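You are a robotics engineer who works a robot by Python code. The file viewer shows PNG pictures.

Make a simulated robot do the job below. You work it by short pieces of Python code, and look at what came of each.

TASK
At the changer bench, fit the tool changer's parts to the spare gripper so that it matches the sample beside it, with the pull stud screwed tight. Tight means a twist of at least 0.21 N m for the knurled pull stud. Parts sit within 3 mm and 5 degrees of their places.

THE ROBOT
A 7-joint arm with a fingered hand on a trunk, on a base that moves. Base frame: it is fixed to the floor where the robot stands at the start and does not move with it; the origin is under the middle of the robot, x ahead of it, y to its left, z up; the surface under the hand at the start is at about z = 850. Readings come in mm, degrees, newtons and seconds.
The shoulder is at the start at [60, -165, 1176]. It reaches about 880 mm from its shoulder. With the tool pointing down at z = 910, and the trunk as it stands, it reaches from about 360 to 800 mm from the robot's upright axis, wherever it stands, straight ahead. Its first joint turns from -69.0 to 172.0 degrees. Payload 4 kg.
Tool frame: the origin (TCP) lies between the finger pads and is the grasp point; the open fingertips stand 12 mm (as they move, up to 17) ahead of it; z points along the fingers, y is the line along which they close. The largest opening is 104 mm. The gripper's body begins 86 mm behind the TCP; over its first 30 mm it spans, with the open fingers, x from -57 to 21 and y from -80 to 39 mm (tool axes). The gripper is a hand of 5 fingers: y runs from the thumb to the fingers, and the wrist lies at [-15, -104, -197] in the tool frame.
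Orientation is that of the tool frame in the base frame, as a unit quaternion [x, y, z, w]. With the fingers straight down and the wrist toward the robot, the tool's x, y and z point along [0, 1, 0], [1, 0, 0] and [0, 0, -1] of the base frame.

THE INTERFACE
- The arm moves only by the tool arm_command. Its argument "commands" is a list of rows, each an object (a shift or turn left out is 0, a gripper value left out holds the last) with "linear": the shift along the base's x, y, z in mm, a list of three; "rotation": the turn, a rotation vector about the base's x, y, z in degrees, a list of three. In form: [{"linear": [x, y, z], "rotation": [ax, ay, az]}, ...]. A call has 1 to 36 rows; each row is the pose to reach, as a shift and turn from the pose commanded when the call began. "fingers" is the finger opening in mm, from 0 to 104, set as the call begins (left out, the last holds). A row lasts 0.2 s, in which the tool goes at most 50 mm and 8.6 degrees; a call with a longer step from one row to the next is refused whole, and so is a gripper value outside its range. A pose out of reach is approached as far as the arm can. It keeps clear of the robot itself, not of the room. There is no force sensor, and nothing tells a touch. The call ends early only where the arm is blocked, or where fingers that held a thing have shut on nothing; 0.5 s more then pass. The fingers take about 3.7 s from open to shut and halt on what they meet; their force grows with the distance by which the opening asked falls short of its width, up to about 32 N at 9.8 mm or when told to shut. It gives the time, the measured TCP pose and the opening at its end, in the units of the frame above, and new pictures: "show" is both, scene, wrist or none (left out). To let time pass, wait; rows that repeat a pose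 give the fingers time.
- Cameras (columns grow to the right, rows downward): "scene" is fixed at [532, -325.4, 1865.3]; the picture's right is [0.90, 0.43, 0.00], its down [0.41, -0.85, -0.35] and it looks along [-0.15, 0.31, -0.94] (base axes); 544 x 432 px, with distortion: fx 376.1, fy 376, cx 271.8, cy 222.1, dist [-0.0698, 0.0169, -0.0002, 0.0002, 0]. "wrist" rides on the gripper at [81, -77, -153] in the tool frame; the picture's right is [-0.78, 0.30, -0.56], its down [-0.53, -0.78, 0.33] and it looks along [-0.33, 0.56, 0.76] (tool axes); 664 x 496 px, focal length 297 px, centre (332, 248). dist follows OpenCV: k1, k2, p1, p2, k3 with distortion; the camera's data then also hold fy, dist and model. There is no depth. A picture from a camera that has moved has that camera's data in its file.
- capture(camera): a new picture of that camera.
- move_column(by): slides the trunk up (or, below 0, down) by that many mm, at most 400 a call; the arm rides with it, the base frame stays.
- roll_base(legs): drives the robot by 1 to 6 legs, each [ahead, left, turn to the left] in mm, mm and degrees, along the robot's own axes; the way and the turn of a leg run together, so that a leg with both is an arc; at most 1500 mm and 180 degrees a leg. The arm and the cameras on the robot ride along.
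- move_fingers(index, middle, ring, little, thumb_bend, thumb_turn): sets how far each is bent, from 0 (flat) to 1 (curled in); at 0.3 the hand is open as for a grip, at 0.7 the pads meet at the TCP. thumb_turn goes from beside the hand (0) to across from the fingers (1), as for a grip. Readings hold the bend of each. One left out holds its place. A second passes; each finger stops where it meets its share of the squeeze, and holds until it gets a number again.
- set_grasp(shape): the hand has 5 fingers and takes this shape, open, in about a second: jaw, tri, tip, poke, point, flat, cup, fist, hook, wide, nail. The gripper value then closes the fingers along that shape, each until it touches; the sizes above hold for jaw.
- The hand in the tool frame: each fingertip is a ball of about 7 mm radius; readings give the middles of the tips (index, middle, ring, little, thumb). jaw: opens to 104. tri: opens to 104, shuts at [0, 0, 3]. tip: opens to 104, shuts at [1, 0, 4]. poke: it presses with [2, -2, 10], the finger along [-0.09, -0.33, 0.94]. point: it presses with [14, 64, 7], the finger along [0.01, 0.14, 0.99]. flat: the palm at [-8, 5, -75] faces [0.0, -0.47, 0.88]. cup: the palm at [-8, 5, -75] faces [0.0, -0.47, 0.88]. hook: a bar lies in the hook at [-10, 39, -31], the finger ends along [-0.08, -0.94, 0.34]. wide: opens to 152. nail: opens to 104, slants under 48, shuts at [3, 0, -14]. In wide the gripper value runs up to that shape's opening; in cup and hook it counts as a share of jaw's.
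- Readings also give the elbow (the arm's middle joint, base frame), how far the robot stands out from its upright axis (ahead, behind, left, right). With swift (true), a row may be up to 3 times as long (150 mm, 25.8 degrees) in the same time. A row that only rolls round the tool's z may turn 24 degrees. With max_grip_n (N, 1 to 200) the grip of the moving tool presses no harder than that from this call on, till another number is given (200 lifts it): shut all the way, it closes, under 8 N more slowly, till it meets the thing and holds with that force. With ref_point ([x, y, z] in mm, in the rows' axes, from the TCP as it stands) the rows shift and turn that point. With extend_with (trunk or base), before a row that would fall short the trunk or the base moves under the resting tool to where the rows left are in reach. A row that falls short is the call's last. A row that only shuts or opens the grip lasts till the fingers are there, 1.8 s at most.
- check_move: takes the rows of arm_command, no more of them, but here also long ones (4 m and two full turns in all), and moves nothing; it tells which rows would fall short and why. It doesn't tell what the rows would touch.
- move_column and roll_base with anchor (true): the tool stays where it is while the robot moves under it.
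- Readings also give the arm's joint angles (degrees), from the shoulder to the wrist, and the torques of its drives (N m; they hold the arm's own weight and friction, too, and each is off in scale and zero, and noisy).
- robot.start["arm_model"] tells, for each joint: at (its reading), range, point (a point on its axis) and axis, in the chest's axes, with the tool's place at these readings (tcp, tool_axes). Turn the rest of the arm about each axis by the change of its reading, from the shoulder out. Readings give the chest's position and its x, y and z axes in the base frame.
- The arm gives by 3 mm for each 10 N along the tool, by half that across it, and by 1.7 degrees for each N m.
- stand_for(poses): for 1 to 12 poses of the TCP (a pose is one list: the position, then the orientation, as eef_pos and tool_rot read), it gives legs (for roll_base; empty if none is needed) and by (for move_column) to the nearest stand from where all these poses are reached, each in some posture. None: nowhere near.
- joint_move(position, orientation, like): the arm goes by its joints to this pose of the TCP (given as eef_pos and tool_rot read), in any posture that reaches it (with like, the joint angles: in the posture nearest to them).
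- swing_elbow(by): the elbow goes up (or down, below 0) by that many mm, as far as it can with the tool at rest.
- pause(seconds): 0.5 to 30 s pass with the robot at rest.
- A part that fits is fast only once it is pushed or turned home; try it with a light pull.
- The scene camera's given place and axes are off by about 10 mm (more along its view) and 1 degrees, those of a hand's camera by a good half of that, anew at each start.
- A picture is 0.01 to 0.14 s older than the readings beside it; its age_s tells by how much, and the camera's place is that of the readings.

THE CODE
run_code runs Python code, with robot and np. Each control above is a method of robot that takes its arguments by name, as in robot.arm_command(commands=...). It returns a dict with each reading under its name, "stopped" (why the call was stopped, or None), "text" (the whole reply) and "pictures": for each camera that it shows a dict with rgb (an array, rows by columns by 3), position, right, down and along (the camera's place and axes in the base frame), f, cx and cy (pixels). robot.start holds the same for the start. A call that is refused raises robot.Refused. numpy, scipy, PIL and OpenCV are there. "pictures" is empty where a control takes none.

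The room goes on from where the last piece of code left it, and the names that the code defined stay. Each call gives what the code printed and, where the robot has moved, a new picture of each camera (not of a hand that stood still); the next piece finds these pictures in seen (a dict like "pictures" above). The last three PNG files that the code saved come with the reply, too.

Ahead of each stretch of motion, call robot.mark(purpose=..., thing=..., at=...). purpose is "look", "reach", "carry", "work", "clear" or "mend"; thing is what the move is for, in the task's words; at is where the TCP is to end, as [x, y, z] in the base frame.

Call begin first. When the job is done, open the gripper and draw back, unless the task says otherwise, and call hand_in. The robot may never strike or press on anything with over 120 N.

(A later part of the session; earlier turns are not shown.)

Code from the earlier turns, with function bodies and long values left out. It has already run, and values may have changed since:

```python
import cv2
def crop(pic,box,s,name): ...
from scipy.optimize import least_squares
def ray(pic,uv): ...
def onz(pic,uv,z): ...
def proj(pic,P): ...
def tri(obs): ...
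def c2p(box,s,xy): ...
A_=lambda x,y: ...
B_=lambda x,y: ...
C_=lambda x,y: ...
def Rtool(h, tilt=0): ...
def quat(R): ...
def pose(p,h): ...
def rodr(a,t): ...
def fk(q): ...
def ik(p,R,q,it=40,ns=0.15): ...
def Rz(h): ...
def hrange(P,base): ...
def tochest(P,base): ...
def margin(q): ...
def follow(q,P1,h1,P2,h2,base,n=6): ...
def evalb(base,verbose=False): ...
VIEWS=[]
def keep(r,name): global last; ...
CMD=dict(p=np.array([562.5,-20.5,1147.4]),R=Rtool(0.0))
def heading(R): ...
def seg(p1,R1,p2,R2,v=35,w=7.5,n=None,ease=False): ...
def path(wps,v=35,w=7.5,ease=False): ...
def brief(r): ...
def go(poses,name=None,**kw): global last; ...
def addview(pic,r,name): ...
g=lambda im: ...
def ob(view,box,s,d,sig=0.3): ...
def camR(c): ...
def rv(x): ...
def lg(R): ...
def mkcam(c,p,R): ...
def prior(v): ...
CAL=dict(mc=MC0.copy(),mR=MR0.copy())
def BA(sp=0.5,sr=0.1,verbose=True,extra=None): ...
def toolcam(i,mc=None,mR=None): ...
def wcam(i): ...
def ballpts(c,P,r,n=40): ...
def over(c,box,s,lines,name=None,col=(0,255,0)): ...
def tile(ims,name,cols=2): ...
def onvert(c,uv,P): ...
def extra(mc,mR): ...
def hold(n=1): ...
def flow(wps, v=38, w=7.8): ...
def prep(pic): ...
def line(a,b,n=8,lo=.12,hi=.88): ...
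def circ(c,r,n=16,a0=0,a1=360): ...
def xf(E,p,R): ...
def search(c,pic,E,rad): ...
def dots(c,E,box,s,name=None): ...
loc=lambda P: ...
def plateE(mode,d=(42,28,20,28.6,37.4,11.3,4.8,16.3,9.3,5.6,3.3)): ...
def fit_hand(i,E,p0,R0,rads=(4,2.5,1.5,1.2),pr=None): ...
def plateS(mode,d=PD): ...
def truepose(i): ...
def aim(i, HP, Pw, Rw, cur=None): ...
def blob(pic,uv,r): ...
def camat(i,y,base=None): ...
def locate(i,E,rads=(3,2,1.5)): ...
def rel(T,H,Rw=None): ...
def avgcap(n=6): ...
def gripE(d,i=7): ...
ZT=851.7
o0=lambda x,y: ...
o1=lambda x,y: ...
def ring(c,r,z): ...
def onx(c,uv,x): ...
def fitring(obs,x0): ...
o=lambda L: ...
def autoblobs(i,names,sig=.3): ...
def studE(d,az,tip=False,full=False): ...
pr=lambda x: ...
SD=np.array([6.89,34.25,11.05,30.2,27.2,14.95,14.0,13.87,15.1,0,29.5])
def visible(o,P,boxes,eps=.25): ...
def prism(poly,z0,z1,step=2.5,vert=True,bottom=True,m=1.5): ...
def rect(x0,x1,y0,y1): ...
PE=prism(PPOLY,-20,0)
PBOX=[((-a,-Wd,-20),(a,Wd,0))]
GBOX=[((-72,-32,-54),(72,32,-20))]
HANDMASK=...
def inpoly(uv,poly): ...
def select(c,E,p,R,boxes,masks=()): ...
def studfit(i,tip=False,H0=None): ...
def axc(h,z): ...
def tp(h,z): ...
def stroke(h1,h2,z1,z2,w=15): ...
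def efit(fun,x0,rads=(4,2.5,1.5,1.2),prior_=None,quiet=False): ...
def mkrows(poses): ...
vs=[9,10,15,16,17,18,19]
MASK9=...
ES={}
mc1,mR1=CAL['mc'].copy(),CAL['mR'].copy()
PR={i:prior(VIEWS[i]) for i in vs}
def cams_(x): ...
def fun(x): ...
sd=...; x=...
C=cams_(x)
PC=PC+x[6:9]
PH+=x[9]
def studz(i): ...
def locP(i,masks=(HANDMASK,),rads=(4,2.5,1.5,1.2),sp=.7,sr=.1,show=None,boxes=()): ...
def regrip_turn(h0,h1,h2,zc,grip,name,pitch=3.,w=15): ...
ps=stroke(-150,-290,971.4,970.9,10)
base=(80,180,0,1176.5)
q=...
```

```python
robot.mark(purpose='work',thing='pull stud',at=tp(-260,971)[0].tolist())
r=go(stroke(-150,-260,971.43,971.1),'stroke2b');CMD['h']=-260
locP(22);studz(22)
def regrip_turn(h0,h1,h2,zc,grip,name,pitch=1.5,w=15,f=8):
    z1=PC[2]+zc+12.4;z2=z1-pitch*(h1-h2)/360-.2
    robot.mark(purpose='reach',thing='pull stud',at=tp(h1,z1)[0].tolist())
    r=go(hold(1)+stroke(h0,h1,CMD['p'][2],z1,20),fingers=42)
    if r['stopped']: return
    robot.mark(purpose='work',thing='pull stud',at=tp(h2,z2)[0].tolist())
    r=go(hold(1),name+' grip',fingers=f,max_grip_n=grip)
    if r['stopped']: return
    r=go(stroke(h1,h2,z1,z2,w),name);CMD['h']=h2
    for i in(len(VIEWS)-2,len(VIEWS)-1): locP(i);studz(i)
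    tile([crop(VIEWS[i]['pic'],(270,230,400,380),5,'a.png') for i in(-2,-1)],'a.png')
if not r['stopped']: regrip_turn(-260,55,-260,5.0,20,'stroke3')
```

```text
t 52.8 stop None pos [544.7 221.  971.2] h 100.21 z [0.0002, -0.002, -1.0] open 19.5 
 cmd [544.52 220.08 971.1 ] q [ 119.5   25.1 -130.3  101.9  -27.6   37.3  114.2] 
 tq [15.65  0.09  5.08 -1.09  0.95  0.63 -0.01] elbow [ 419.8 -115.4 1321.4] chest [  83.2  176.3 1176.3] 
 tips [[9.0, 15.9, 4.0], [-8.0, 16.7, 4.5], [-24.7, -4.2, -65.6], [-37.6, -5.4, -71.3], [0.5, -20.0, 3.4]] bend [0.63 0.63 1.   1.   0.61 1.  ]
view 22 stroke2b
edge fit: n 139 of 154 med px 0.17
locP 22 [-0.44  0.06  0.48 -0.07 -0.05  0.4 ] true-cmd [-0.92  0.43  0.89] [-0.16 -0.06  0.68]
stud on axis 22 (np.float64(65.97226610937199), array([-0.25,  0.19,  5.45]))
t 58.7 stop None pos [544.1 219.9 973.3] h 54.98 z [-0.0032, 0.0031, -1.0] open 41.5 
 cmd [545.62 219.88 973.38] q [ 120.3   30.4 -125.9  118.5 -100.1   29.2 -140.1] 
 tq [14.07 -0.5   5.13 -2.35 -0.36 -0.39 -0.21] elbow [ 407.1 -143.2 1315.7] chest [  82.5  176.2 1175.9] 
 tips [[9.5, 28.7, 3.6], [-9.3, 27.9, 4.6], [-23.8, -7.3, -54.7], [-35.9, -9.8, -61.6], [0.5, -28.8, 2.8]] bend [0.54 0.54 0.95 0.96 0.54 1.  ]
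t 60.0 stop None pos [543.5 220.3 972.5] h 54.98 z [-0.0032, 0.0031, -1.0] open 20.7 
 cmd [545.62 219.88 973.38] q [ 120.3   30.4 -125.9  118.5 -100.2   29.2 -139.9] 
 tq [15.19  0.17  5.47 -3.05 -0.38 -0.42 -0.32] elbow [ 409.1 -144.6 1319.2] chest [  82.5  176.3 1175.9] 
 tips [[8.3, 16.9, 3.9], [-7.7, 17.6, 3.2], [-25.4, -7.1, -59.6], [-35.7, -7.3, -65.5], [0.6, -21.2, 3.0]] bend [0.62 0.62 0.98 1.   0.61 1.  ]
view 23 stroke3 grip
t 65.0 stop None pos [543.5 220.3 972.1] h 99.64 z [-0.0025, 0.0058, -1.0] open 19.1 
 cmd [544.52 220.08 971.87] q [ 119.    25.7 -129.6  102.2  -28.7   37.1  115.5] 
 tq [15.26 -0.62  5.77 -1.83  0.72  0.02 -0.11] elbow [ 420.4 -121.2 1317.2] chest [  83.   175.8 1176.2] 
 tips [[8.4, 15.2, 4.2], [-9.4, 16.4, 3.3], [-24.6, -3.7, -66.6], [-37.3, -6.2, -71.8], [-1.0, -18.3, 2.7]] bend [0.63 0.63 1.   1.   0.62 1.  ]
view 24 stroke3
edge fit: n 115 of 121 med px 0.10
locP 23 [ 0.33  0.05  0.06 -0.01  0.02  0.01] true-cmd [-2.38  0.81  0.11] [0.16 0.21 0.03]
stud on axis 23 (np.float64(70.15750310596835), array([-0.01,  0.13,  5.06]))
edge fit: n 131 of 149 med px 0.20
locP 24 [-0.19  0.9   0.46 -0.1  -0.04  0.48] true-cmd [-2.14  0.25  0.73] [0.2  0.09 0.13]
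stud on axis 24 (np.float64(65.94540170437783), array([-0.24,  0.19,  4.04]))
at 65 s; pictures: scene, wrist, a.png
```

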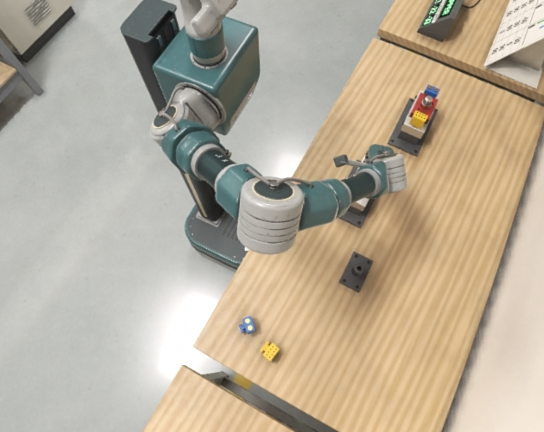

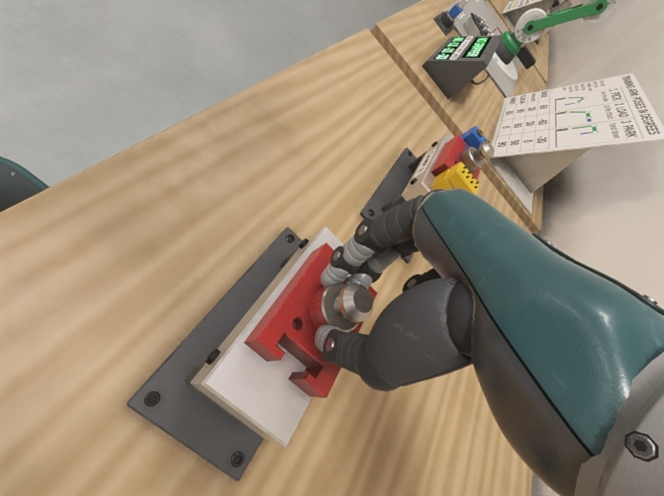

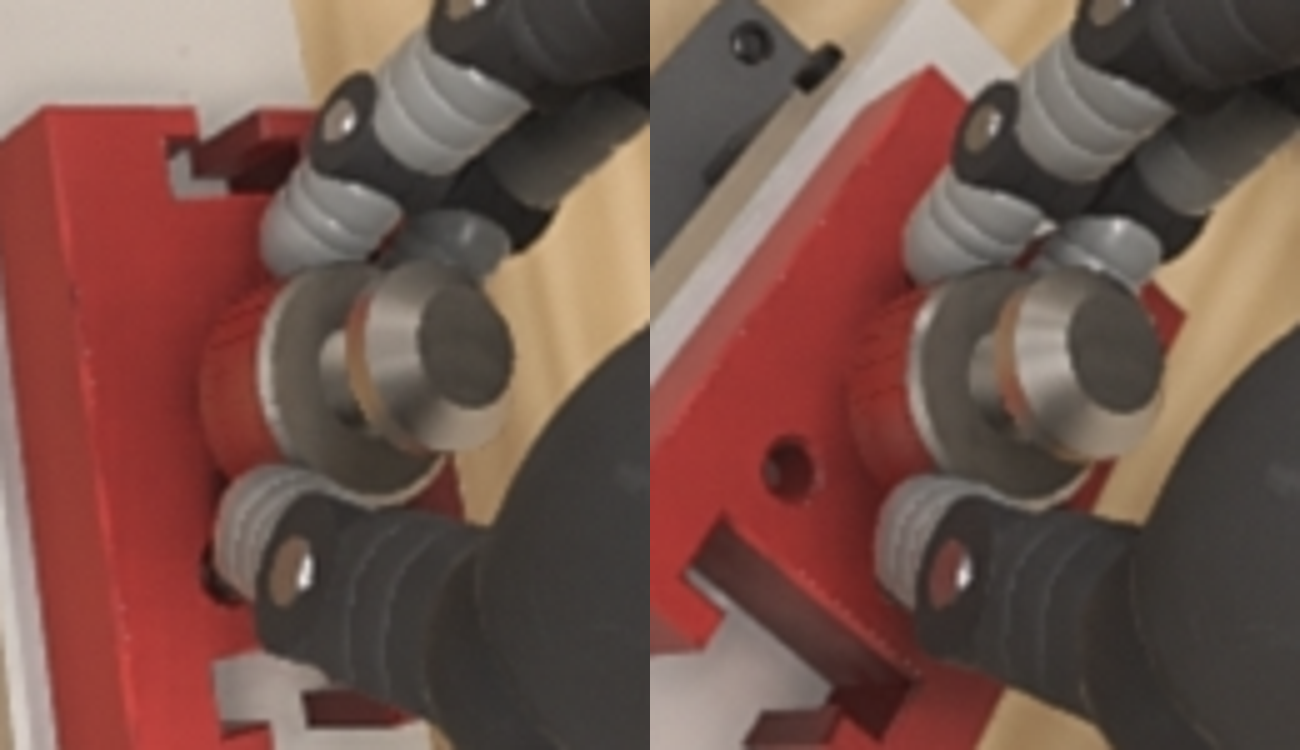

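```python
X=CAL['X'];MP=PC+(X['m_nr']+X['m_fr']-X['g_nr']-X['g_fr'])/2;print(MP)
MODB=[((42,-19,-20),(66,19,20)),((-66,-19,-20),(-42,19,18)),((-15,-15,0),(15,15,36)),((-42,-17,-20),(42,17,0.3))]
def fun(x):
    out=[]
    for k,i in enumerate((15,16)):
        c=wcam(i);d=c['position']-MP;az=np.degrees(np.arctan2(d[1],d[0]));P=MP+x[1+3*k:4+3*k]
        out.append((c,VIEWS[i]['pic'],np.vstack([xf(select(c,PE,MP,Rz(PH),PBOX+GBOX+MODB),P,Rz(PH)),xf(studE(SD,az,full=True),P+[0,0,x[0]],np.eye(3))])))
    return out
x,sd=efit(fun,np.zeros(7),(3,2,1.2),lambda x:x/[3,3,3,1,3,3,1]);print('sample stud z',x,sd)
c,_,E=fun(x)[0];dots(c,E,(280,0,360,130),8,'b.png')
regrip_turn(-260,55,-260,3.7,20,'stroke4')
```

```text
[615.   517.59 955.99]
edge fit: n 320 of 388 med px 0.20
sample stud z [ 2.11 -0.58  0.57  0.92 -0.59  0.67  0.55] [0.13 0.37 0.72 0.46 0.35 0.67 0.42]
t 70.3 stop None pos [543.9 219.5 971.8] h 55.31 z [-0.0006, -0.0019, -1.0] open 41.5 
 cmd [545.62 219.88 972.08] q [ 119.5   30.7 -125.3  118.5 -100.7   29.9 -140.3] 
 tq [14.12 -0.1   5.26 -2.63 -0.28 -0.59 -0.23] elbow [ 408.  -147.6 1313.2] chest [  82.4  176.2 1175.9] 
 tips [[7.9, 28.3, 4.2], [-9.3, 28.6, 4.0], [-25.0, -6.7, -54.9], [-36.8, -7.0, -62.6], [0.0, -30.0, 2.5]] bend [0.53 0.54 0.95 0.96 0.54 1.  ]
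t 71.6 stop None pos [544.2 219.  970.8] h 55.09 z [-0.0025, -0.0013, -1.0] open 22.0 
 cmd [545.62 219.88 972.08] q [ 119.4   30.7 -125.3  118.5 -100.8   29.9 -140.1] 
 tq [15.28 -0.72  6.84 -3.14 -0.37 -0.95 -0.19] elbow [ 408.  -147.6 1313.2] chest [  82.4  175.7 1175.9] 
 tips [[8.3, 17.6, 4.0], [-8.5, 17.9, 3.1], [-25.1, -7.3, -59.9], [-36.9, -6.3, -67.0], [-0.2, -18.8, 2.7]] bend [0.62 0.62 0.98 1.   0.61 1.  ]
view 25 stroke4 grip
t 76.7 stop None pos [545.  219.2 970.4] h 99.64 z [-0.0061, 0.0015, -1.0] open 20.8 
 cmd [544.52 220.08 970.57] q [ 118.1   25.9 -128.8  101.8  -30.    37.7  116.5] 
 tq [15.95 -0.84  6.31 -1.11  1.3  -0.2  -0.01] elbow [ 422.9 -121.5 1314.6] chest [  84.8  175.6 1176.3] 
 tips [[8.8, 16.9, 4.2], [-9.0, 17.1, 3.2], [-26.0, -5.7, -64.7], [-37.2, -5.7, -69.8], [-0.2, -18.8, 2.7]] bend [0.62 0.63 1.   1.   0.61 1.  ]
view 26 stroke4
edge fit: n 118 of 125 med px 0.10
locP 25 [ 0.12  0.8   0.49  0.02 -0.    0.03] true-cmd [-2.14 -0.38 -0.48] [-0.01  0.14  0.15]
stud on axis 25 (np.float64(63.60494674390365), array([-0.02,  0.19,  3.91]))
edge fit: n 128 of 147 med px 0.10
locP 26 [-0.5   0.71  0.49 -0.06 -0.04  0.2 ] true-cmd [-0.78 -0.16  0.01] [ 0.04  0.36 -0.11]
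stud on axis 26 (np.float64(64.9874712615038), array([-0.19,  0.15,  2.91]))
at 77 s; pictures: scene, wrist, b.png, a.png
```

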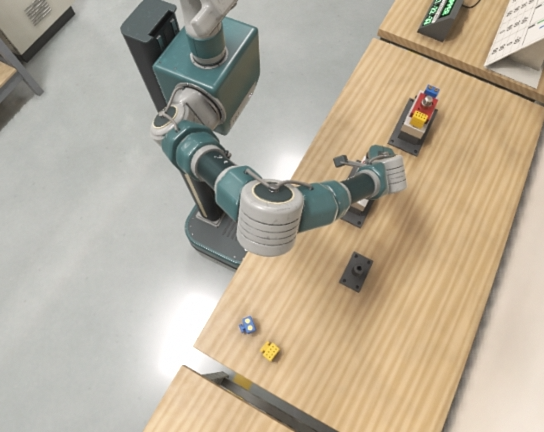

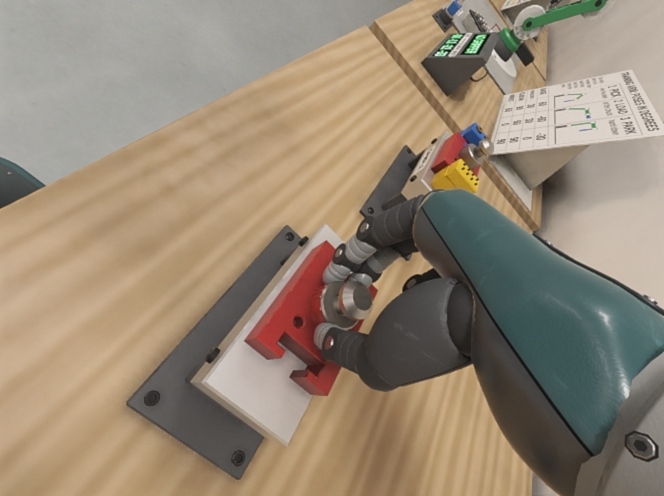

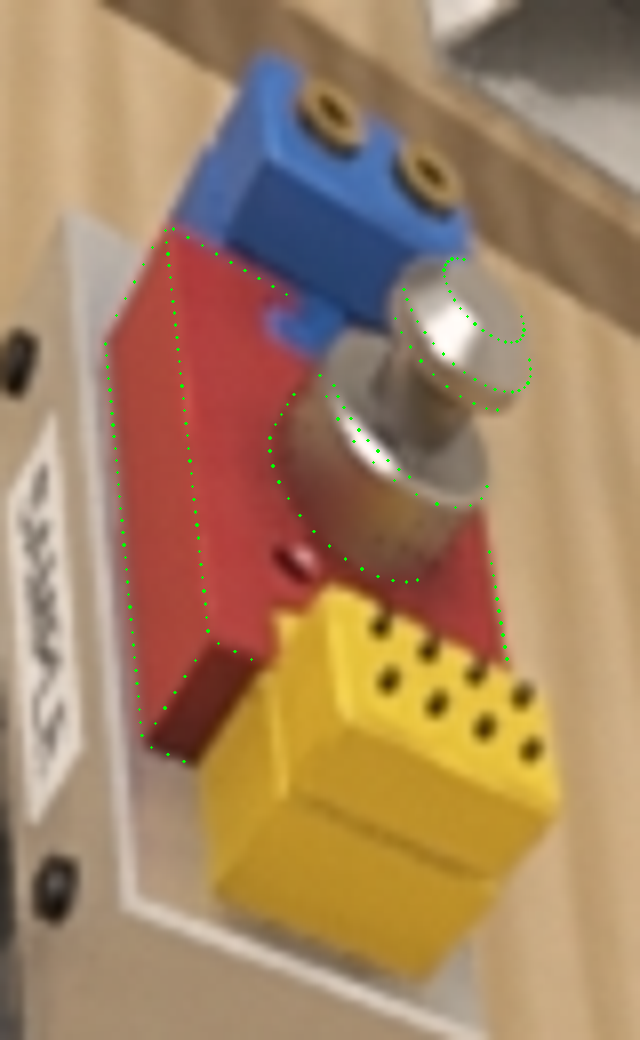

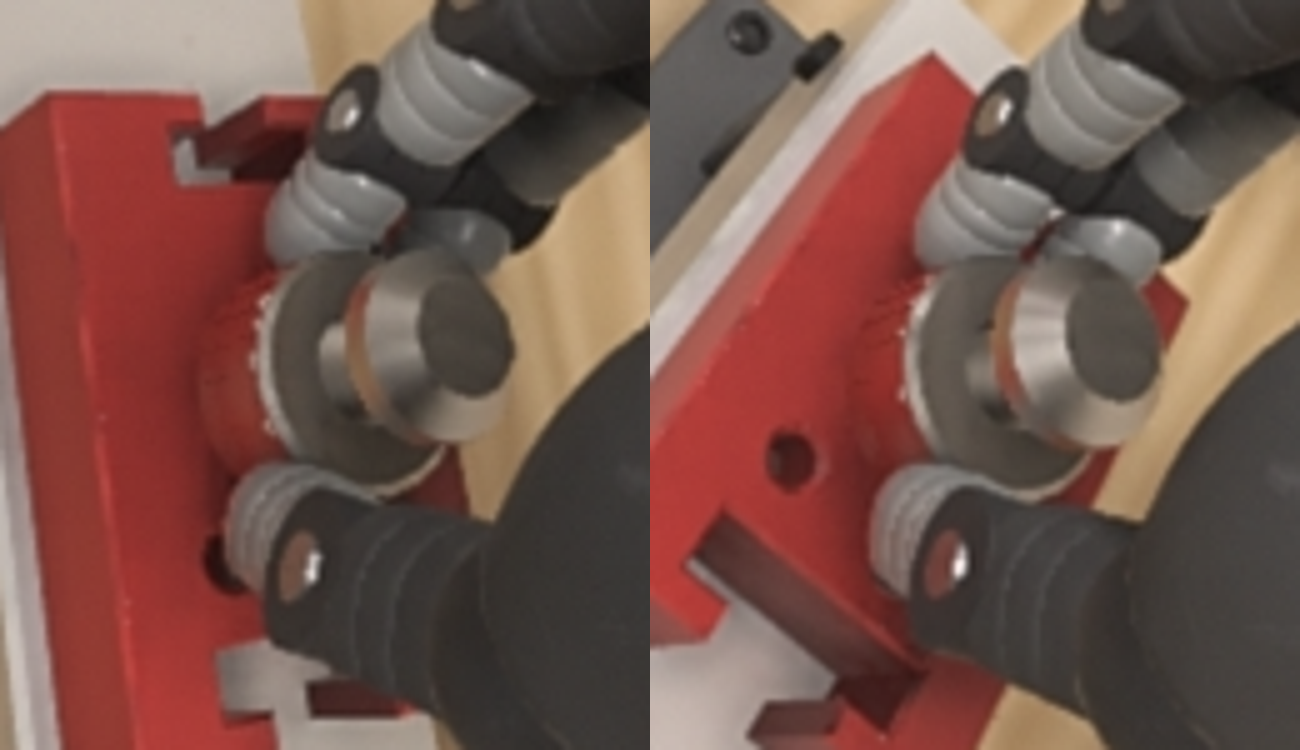

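```python
z1=PC[2]+2.6+12.0
robot.mark(purpose='reach',thing='pull stud',at=tp(55,z1)[0].tolist())
r=go(hold(1)+stroke(-260,55,CMD['p'][2],z1,20),fingers=42)
robot.mark(purpose='work',thing='pull stud',at=tp(-260,z1-1)[0].tolist())
r=go(hold(1),'s5 grip',fingers=0,max_grip_n=200)
r=go(stroke(55,-60,z1,z1-.6),'s5a');CMD['h']=-60
for i in(27,28): locP(i);studz(i)
tile([crop(VIEWS[i]['pic'],(295,245,385,365),7,'a.png') for i in(-2,-1)],'a.png')
```

```text
t 81.9 stop None pos [543.4 221.4 970.8] h 55.09 z [-0.0025, -0.0013, -1.0] open 42.7 
 cmd [545.62 219.88 970.58] q [ 119.3   30.4 -125.4  118.4 -101.5   29.8 -139.3] 
 tq [14.24 -0.39  5.14 -2.75 -0.27 -0.54 -0.26] elbow [ 410.8 -141.4 1313.1] chest [  83.6  176.7 1176.2] 
 tips [[8.7, 27.4, 3.7], [-9.5, 27.8, 4.3], [-24.7, -6.4, -55.5], [-35.1, -7.3, -62.1], [-0.3, -28.6, 2.8]] bend [0.54 0.54 0.95 0.96 0.53 1.  ]
t 83.8 stop None pos [543.7 220.9 970.5] h 54.83 z [-0.0044, -0.0007, -1.0] open 19.6 
 cmd [545.62 219.88 970.58] q [ 119.3   30.4 -125.5  118.4 -101.6   29.9 -139.2] 
 tq [15.34 -1.24  5.33 -1.82 -0.22 -0.54 -0.19] elbow [ 410.8 -143.2 1313.6] chest [  83.8  176.8 1176.2] 
 tips [[10.0, 16.3, 4.0], [-7.7, 16.3, 2.6], [-24.7, -7.0, -60.4], [-35.9, -7.0, -67.6], [0.3, -19.8, 2.9]] bend [0.63 0.63 0.99 1.   0.6  1.  ]
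view 27 s5 grip
t 86.5 stop None pos [544.5 220.1 969.4] h -59.73 z [-0.0021, 0.0077, -1.0] open 18.2 
 cmd [546.04 219.37 969.98] q [ 112.4    3.8 -113.6  102.9  -89.    97.5  -27.1] 
 tq [17.11  2.48  4.89 -2.23 -0.47  0.91 -0.31] elbow [ 458.9    9.5 1297.6] chest [  83.2  177.9 1176.4] 
 tips [[8.9, 15.5, 3.4], [-9.6, 16.7, 2.8], [-24.9, -5.1, -64.5], [-37.0, -6.2, -69.9], [-1.3, -18.7, 3.4]] bend [0.63 0.64 1.   1.   0.62 1.  ]
view 28 s5a
edge fit: n 112 of 119 med px 0.10
locP 27 [ 1.12 -0.38 -0.03 -0.01 -0.03  0.03] true-cmd [-1.25  0.6   0.16] [-0.06  0.15 -0.13]
stud on axis 27 (np.float64(63.516266799927976), array([-0.02,  0.18,  2.56]))
edge fit: n 89 of 114 med px 0.16
locP 28 [-0.22 -0.49 -0.12 -0.01 -0.01 -0.03] true-cmd [-1.43  0.28 -0.41] [0.33 0.06 0.28]
stud on axis 28 (np.float64(64.74821862323057), array([-0.47,  0.16,  2.3 ]))
at 87 s; pictures: scene, wrist, a.png
```

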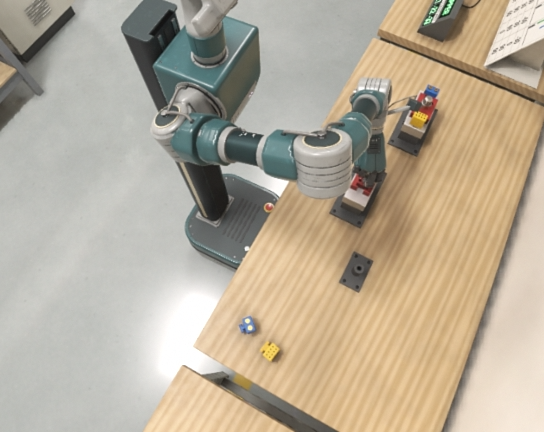

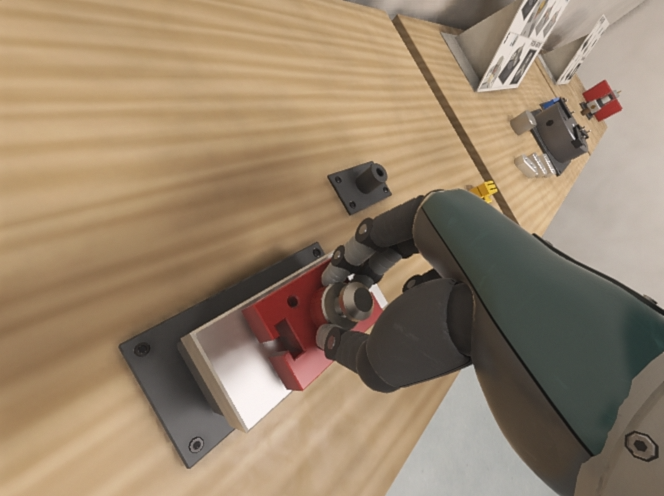

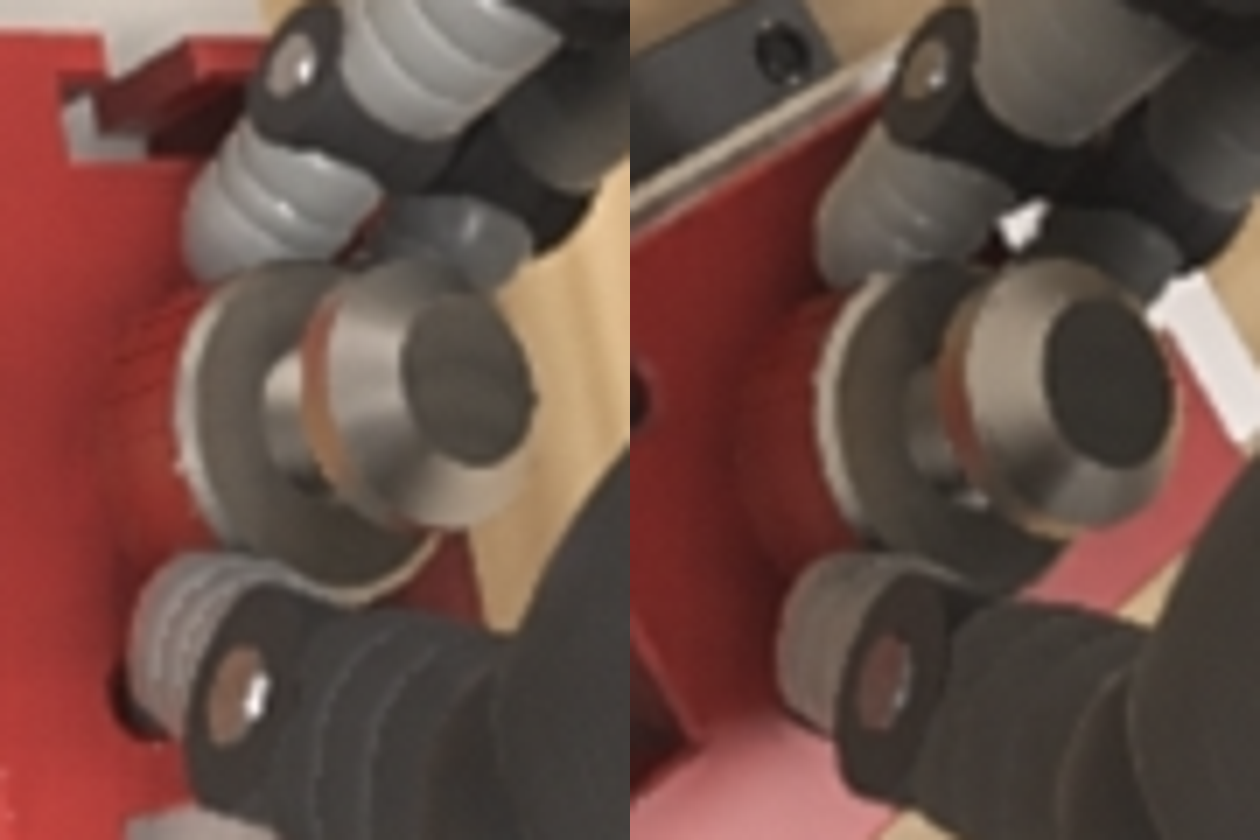

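```python
r=go(stroke(-60,-160,z1-.6,z1-1.0),'s5b');CMD['h']=-160
for i in(29,): locP(i);studz(i)
tile([crop(VIEWS[i]['pic'],(295,245,385,365),7,'a.png') for i in(-2,-1)],'a.png')
```

```text
t 88.7 stop None pos [544.  219.4 969.5] h -159.89 z [-0.0072, 0.0002, -1.0] open 18.0 
 cmd [544.86 218.82 969.58] q [ 104.5    4.2 -114.3   72.3  -44.1  101.6   40.6] 
 tq [18.22  1.5   4.96 -2.51  0.56  1.19 -0.09] elbow [ 469.3    7.  1252.2] chest [  85.   178.2 1175.5] 
 tips [[8.9, 15.5, 3.4], [-8.5, 15.6, 3.3], [-25.2, -3.2, -65.0], [-37.0, -6.2, -69.9], [-1.1, -19.5, 1.8]] bend [0.63 0.63 1.   1.   0.62 1.  ]
view 29 s5b
edge fit: n 106 of 123 med px 0.32
locP 29 [-0.06  0.21 -0.72 -0.    0.05  0.08] true-cmd [-1.01  0.42 -0.33] [0.02 0.44 0.15]
stud on axis 29 (np.float64(70.64305444438313), array([0.12, 0.23, 0.83]))
at 89 s; pictures: scene, wrist, a.png
```

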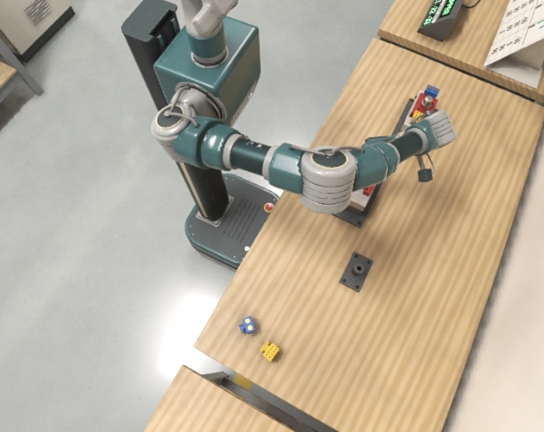

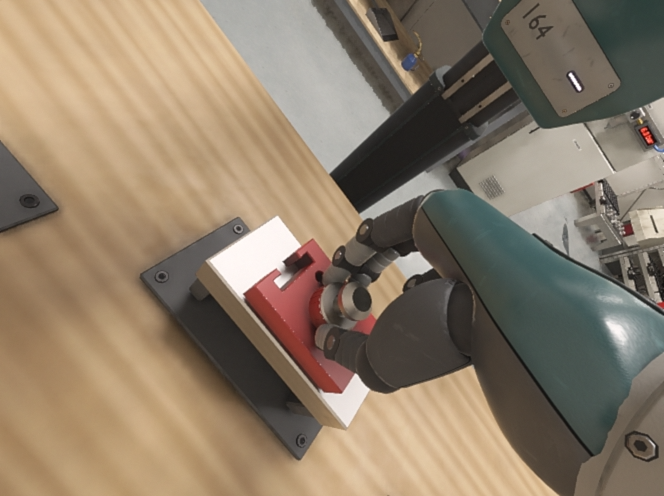

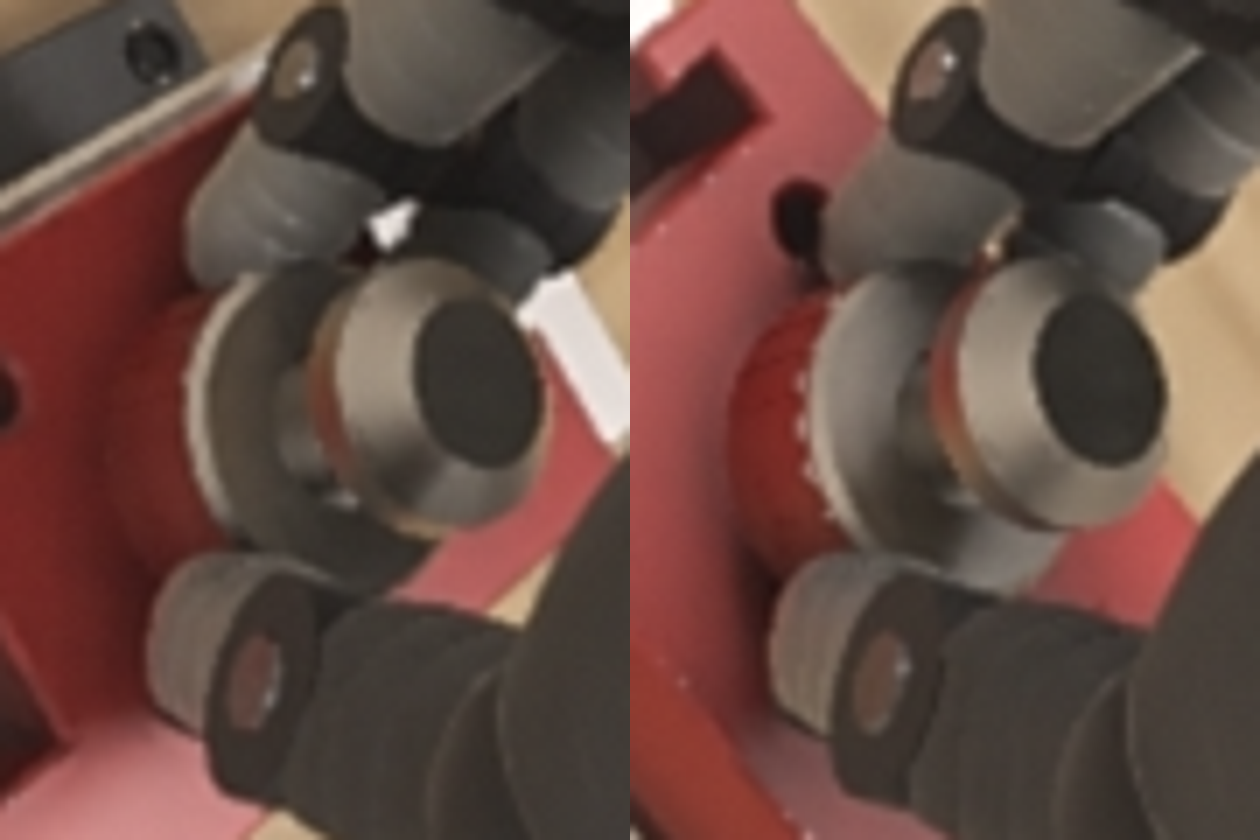

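```python
r=go(stroke(-160,-260,z1-1.0,z1-1.4),'s5c');CMD['h']=-260
for i in(30,): locP(i);studz(i)
tile([crop(VIEWS[i]['pic'],(295,245,385,365),7,'a.png') for i in(27,-1)],'a.png')
```

```text
t 91.0 stop None pos [543.5 219.7 969. ] h 99.87 z [0.0018, 0.0022, -1.0] open 17.9 
 cmd [544.52 220.08 969.18] q [ 117.2   26.8 -127.5  102.4  -32.8   37.7  118.2] 
 tq [16.07 -0.71  6.19 -2.01  0.72 -0.02 -0.17] elbow [ 422.8 -122.6 1309.2] chest [  83.   177.2 1177.1] 
 tips [[8.0, 15.3, 4.2], [-7.6, 16.8, 2.9], [-25.2, -3.2, -65.0], [-37.0, -6.2, -69.9], [-1.8, -19.3, 2.2]] bend [0.64 0.63 1.   1.   0.62 1.  ]
view 30 s5c
edge fit: n 130 of 148 med px 0.09
locP 30 [-0.11  0.62  0.53 -0.05 -0.01  0.08] true-cmd [-1.95  0.24  0.33] [ 0.09 -0.16  0.06]
stud on axis 30 (np.float64(65.87179935416825), array([-0.25,  0.2 ,  1.53]))
at 91 s; pictures: scene, wrist, a.png
```

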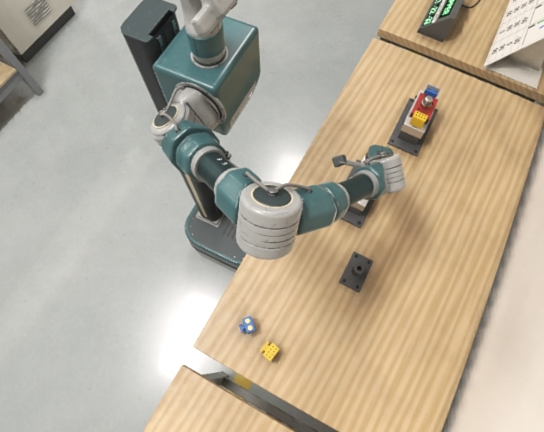

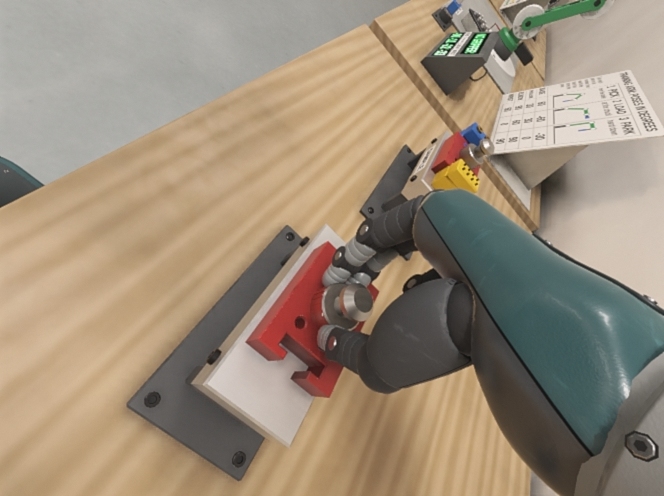

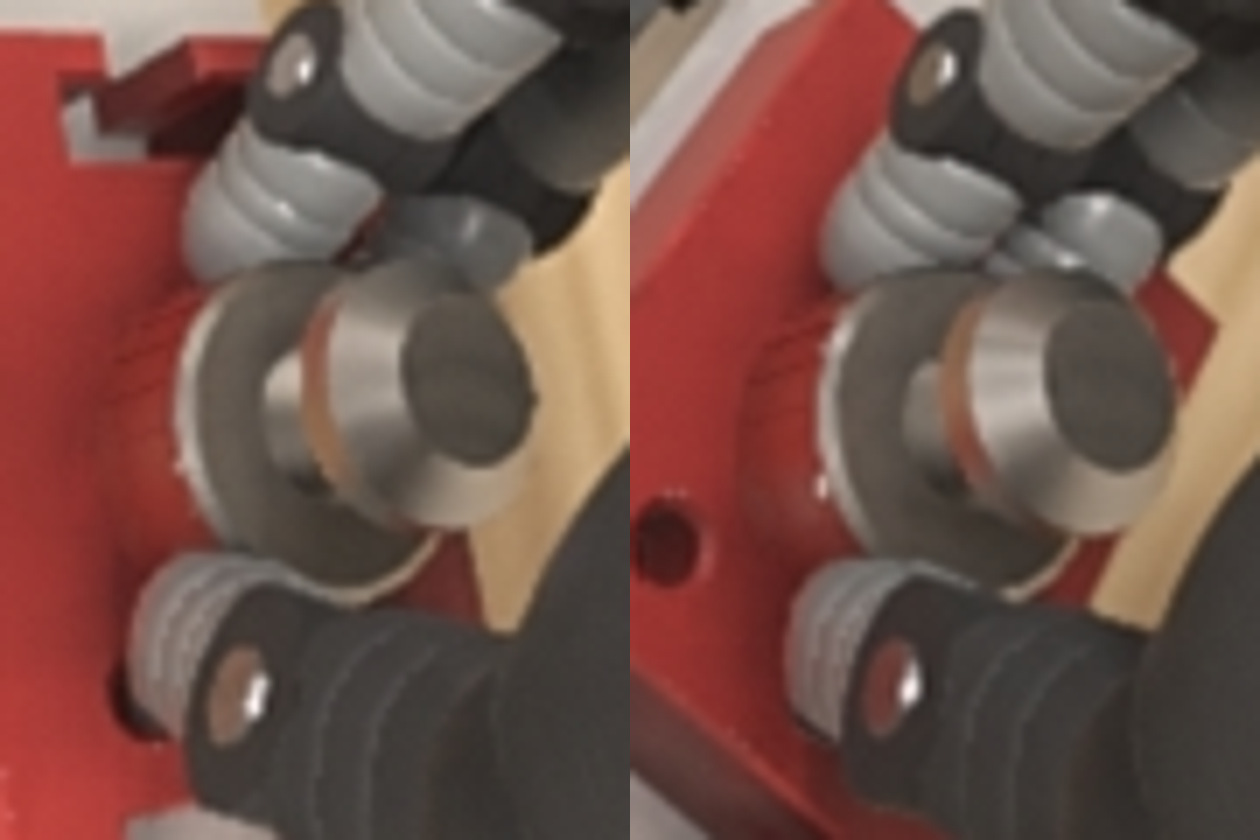

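```python
z1=PC[2]+1.25+12.2
robot.mark(purpose='reach',thing='pull stud',at=tp(20,z1)[0].tolist())
r=go(hold(1)+stroke(-260,20,CMD['p'][2],z1,20),'s6 open',fingers=42)
robot.mark(purpose='work',thing='pull stud',at=tp(-100,z1)[0].tolist())
r=go(hold(1),'s6 grip',fingers=0,max_grip_n=200)
r=go(stroke(20,-30,z1,z1-.2,10),'s6a');CMD['h']=-30
for i in(31,32,33): locP(i);studz(i)
tile([crop(VIEWS[i]['pic'],(295,245,385,365),7,'a.png') for i in(-2,-1)],'a.png')
```

```text
t 96.6 stop None pos [543.9 220.4 969.7] h 20.04 z [-0.0039, -0.0021, -1.0] open 42.8 
 cmd [545.78 220.16 969.43] q [ 116.    25.6 -118.6  123.6 -120.1   57.4  -89.4] 
 tq [13.84  0.58  4.89 -2.63 -0.76 -0.01 -0.27] elbow [ 428.7 -114.3 1304.4] chest [  82.6  177.2 1176. ] 
 tips [[9.2, 28.0, 4.2], [-8.0, 29.0, 4.2], [-24.8, -7.4, -57.0], [-36.0, -8.3, -62.5], [-0.8, -29.0, 3.2]] bend [0.54 0.54 0.95 0.96 0.52 1.  ]
view 31 s6 open
t 98.3 stop None pos [543.6 219.7 970. ] h 19.79 z [-0.0028, -0.0005, -1.0] open 18.6 
 cmd [545.78 220.16 969.43] q [ 115.9   25.5 -118.6  123.6 -120.2   57.5  -89.2] 
 tq [14.04 -0.17  5.19 -1.71 -0.78 -0.43 -0.22] elbow [ 427.4 -115.7 1307.3] chest [  82.6  176.8 1176. ] 
 tips [[10.0, 16.1, 4.2], [-15.0, 10.9, 2.1], [-25.3, -7.0, -60.3], [-35.3, -7.3, -66.8], [1.2, -18.7, 2.6]] bend [0.63 0.68 0.99 1.   0.6  1.  ]
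view 32 s6 grip
t 100.2 stop None pos [545.2 219.4 970. ] h -29.90 z [0.003, -0.0052, -1.0] open 16.3 
 cmd [546.04 219.81 969.23] q [ 114.2   10.1 -114.7  114.4 -104.3   87.2  -46.9] 
 tq [13.9  -0.57  5.59 -1.64 -0.28 -0.15 -0.13] elbow [ 451.1  -27.2 1309. ] chest [  82.9  177.4 1177.5] 
 tips [[6.2, 15.3, 4.2], [-6.3, 15.7, 3.0], [-24.9, -3.5, -65.6], [-36.9, -5.3, -70.8], [-7.4, -19.0, 2.1]] bend [0.64 0.64 1.   1.   0.59 1.  ]
view 33 s6a
edge fit: n 130 of 148 med px 0.15
locP 31 [ 0.22  0.15  1.07  0.01 -0.02  0.11] true-cmd [-1.83  0.52  1.2 ] [-0.05  0.24  0.18]
stud on axis 31 (np.float64(60.476761017381484), array([-0.05, -0.09,  1.21]))
edge fit: n 124 of 147 med px 0.15
locP 32 [ 0.34  0.73  0.06 -0.03 -0.02  0.18] true-cmd [-1.75  0.4   0.54] [-0.06  0.15  0.03]
stud on axis 32 (np.float64(59.52771029198025), array([-0.08, -0.15,  1.15]))
edge fit: n 124 of 130 med px 0.16
locP 33 [-0.29 -0.03  0.32 -0.03 -0.02  0.09] true-cmd [-0.34 -1.22  1.16] [-0.33 -0.21  0.27]
stud on axis 33 (np.float64(61.72015727040655), array([-0.5 , -0.1 ,  1.42]))
at 100 s; pictures: scene, wrist, a.png
```

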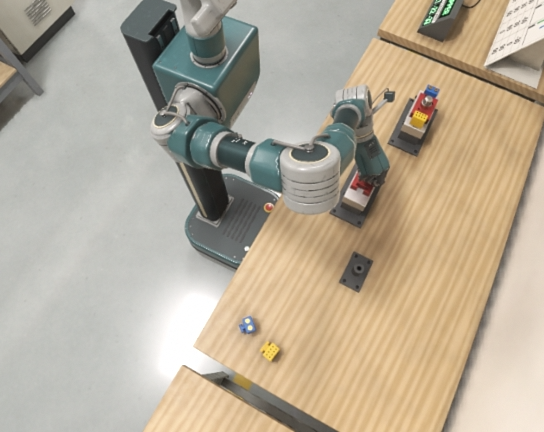

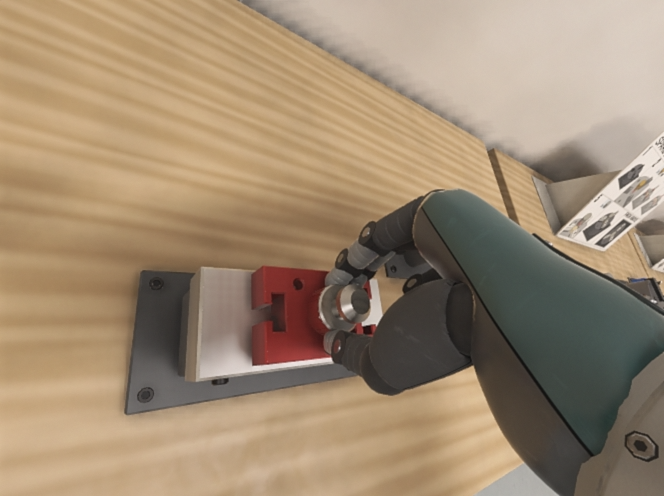

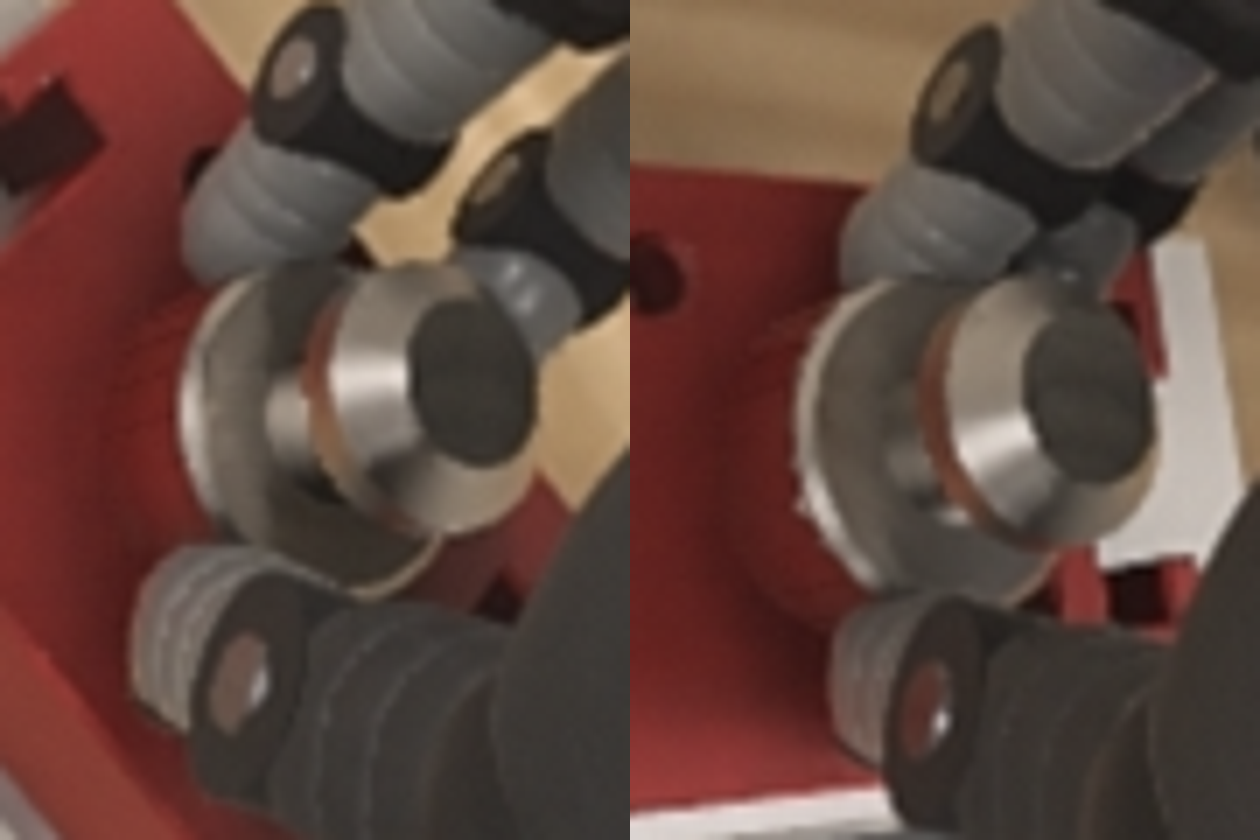

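```python
def relpose(i,j,show=False):
    # motion of the tool between two near views, from bench texture and fixture features
    a,b=[cv2.cvtColor(VIEWS[k]['pic']['rgb'],cv2.COLOR_RGB2GRAY) for k in(i,j)]
    b=np.clip(b.astype(float)*a.mean()/b.mean(),0,255).astype(np.uint8)
    m=np.full(a.shape,255,np.uint8);cv2.fillPoly(m,[np.array(HANDMASK,np.int32)],0);m=cv2.erode(m,np.ones((19,19),np.uint8))
    p0=cv2.goodFeaturesToTrack(a,300,.004,6,mask=m,blockSize=5)
    p1,st,er=cv2.calcOpticalFlowPyrLK(a,b,p0,None,winSize=(13,13),maxLevel=2,criteria=(3,50,.001));k=st[:,0]==1;p0=p0[k,0];p1=p1[k,0]
    c=wcam(i);T=truepose(i);P=[]
    for uv in p0:
        o,v=ray(c,uv);t=(ZT+3-o[2])/v[2] if v[2]<-.15 else 1200
        oo=Rz(-PH)@(o-PC);vv=Rz(-PH)@v
        for lo,hi in [((-44,-30,-20),(44,30,1)),((-74,-34,-54),(74,34,-19))]:
            t1=(np.array(lo)-oo)/vv;t2=(np.array(hi)-oo)/vv;tn=np.minimum(t1,t2).max();tf=np.maximum(t1,t2).min()
            if tn<tf: t=min(t,tn)
        P.append(o+t*v)
    P=np.array(P)
    s=least_squares(lambda x:((proj(camat(i,x,T)[0],P)-p1)/.1).ravel(),np.zeros(6),loss='cauchy')
    sd=np.sqrt(np.diag(np.linalg.inv(s.jac.T@s.jac)));print('rel',i,j,'n',len(P),np.round(s.x,3).tolist(),'sd',np.round(sd,3).tolist(),'med',np.median(np.abs(s.fun))*.1);return s.x
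for a,b in[(4,5),(9,10),(17,18),(31,32)]: relpose(a,b)
# gravity regression on free poses
FREE=[(np.array(VIEWS[i]['r']['joint angles']),np.array(VIEWS[i]['r']['joint torques'])) for i in(0,2,3,4,5,11,12,14,15,16,31)]
FREE+=[(np.array(a),np.array(b)) for a,b in [([77.3,55,-39.7,120.8,-110,108,-129.5],[11.66,2.42,4.78,-.6,-.57,-.5,-.33]),([77.3,55,-39.7,120.8,-110,108,-129.5],[12.54,1.78,4.49,-1.02,-.68,-.43,-.29]),([104.1,21.9,-109.1,122.2,-123.5,81.3,-71.3],[15.13,.51,5.12,-.7,-.87,.36,-.25]),([119.2,31.1,-125.3,117,-93,28,-152],[14.15,.07,4.77,-2.31,-.32,-.64,-.19]),([120.3,30.4,-125.9,118.5,-100.1,29.2,-140.1],[14.07,-.5,5.13,-2.35,-.36,-.39,-.21]),([119.5,30.7,-125.3,118.5,-100.7,29.9,-140.3],[14.12,-.1,5.26,-2.63,-.28,-.59,-.23]),([119.3,30.4,-125.4,118.4,-101.5,29.8,-139.3],[14.24,-.39,5.14,-2.75,-.27,-.54,-.26])]]
def greg(q):
    p,R,J,Pp=fk(q);A=J[3:].T;up=np.array([0,0,1.]);cols=[]
    def pm(P,n): return np.array([A[i]@np.cross((P-Pp[i])/1000,up) if i<n else 0 for i in range(7)])
    cols=[pm(p,7)]+[A@np.cross(R[:,k]*.1,up) for k in range(3)]+[pm(Pp[5],5),pm(Pp[3],3),pm(Pp[1],1)]
    return np.c_[np.array(cols).T,np.eye(7)]
SG=np.array([.5,.5,.45,.45,.13,.11,.05])
A=np.vstack([greg(q)/SG[:,None] for q,t in FREE]);b=np.concatenate([t/SG for q,t in FREE]);GW=np.linalg.lstsq(A,b,rcond=1e-3)[0]
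print('res',np.std([t-greg(q)@GW for q,t in FREE],0))
def wrench(r):
    q=np.array(r['joint angles']);d=np.array(r['joint torques'])-greg(q)@GW;J=fk(q)[2].copy();J[:3]/=1000
    A=np.vstack([J.T/SG[:,None],np.diag([.03,.03,.03,1/.07,1/.07,.5])]);w=np.linalg.lstsq(A,np.r_[d/SG,np.zeros(6)],rcond=None)[0]
    return w,np.sqrt(np.linalg.inv(A.T@A)[5,5])
for i in range(17,34): print(i,VIEWS[i]['name'],*wrench(VIEWS[i]['r']))
```

```text
rel 4 5 n 243 [0.177, 0.563, 0.312, 0.068, -0.1, -0.03] sd [0.044, 0.045, 0.054, 0.011, 0.004, 0.004] med 0.11468406714734414
rel 9 10 n 290 [0.171, 0.184, -0.314, 0.079, -0.074, -0.048] sd [0.02, 0.018, 0.058, 0.01, 0.008, 0.005] med 0.2669601558486079
rel 17 18 n 178 [0.453, 0.042, -0.282, 0.148, -0.187, 0.062] sd [0.035, 0.024, 0.055, 0.011, 0.017, 0.005] med 0.11322652477140593
rel 31 32 n 246 [0.197, -0.098, -0.737, -0.054, 0.041, -0.068] sd [0.017, 0.016, 0.028, 0.006, 0.009, 0.005] med 0.17077510684219988
res [0.38 0.37 0.26 0.29 0.07 0.07 0.04]
17 stud in [ 1.17  0.67  0.64  0.    0.   -0.04] 0.07590835761521612
18 stud on thread [ 2.97  1.17 -5.13 -0.02  0.01  0.02] 0.07585486779514544
19 stroke1 [ 1.68  0.35 -3.54 -0.01  0.   -0.05] 0.06976525232422574
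20 stroke2 grip [-1.26  0.1   2.92  0.   -0.01 -0.04] 0.07730230549825075
21 stroke2 [-1.8  -2.74  1.31 -0.01 -0.01 -0.01] 0.06945819326426567
22 stroke2b [-4.77 -1.29  1.75  0.01  0.01 -0.1 ] 0.07291068534703223
23 stroke3 grip [ 0.42 -1.22  1.73 -0.01  0.01  0.02] 0.07470925259642294
24 stroke3 [-2.55  1.13  0.02 -0.01  0.01 -0.06] 0.07358872902559321
25 stroke4 grip [ 0.99  1.93  1.78 -0.02  0.   -0.05] 0.07439952595054315
26 stroke4 [-3.59  3.08  1.36  0.01  0.   -0.13] 0.07347517992351175
27 s5 grip [-1.28 -0.11  1.14 -0.03 -0.01 -0.06] 0.07408903864837517
28 s5a [-0.81  0.38  3.37  0.   -0.    0.07] 0.0724406036223074
29 s5b [-1.33 -1.31  1.75 -0.03 -0.01 -0.09] 0.06885842705903315
30 s5c [-2.29  0.62  1.52 -0.01  0.01  0.02] 0.07368279941970561
31 s6 open [ 1.18  0.83 -1.36  0.    0.02  0.02] 0.06888840606220951
32 s6 grip [ 0.05  2.36 -0.99  0.    0.    0.05] 0.06885807094482965
33 s6a [-2.65  3.84 -0.54 -0.03 -0.02 -0.16] 0.07165529694536352
at 100 s; pictures: none, as the robot has not moved
```

```python
r=go([tp(h,z1-.3) for h in(-35,-42,-48)],'s6b');CMD['h']=-48
locP(34);studz(34);print(wrench(r))
tile([crop(VIEWS[i]['pic'],(295,245,385,365),7,'a.png') for i in(-2,-1)],'a.png')
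```

```text
t 101.3 stop None pos [545.6 219.  970.6] h -47.19 z [0.0074, 0.0029, -1.0] open 16.3 
 cmd [546.07 219.55 969.13] q [ 112.7    6.2 -113.6  108.2  -96.1   94.3  -34.7] 
 tq [14.23  0.72  5.57 -1.9  -0.03 -0.11  0.11] elbow [ 459.1   -6.8 1301.5] chest [  83.4  177.5 1177.5] 
 tips [[5.1, 15.8, 4.4], [-11.7, 13.7, 2.9], [-24.9, -3.5, -65.6], [-36.9, -5.3, -70.8], [-7.9, -17.4, 1.5]] bend [0.63 0.67 1.   1.   0.59 1.  ]
view 34 s6b
edge fit: n 114 of 130 med px 0.25
locP 34 [-0.76 -1.19 -1.93 -0.03  0.01 -0.02] true-cmd [-1.17 -1.63 -0.79] [ 0.06 -0.33  0.79]
stud on axis 34 (np.float64(63.13182735977963), array([-1.07,  0.1 ,  0.96]))
(array([-2.18,  4.38, -0.96, -0.01, -0.01, -0.48]), np.float64(0.07269235593360768))
at 101 s; pictures: scene, wrist, a.png
```

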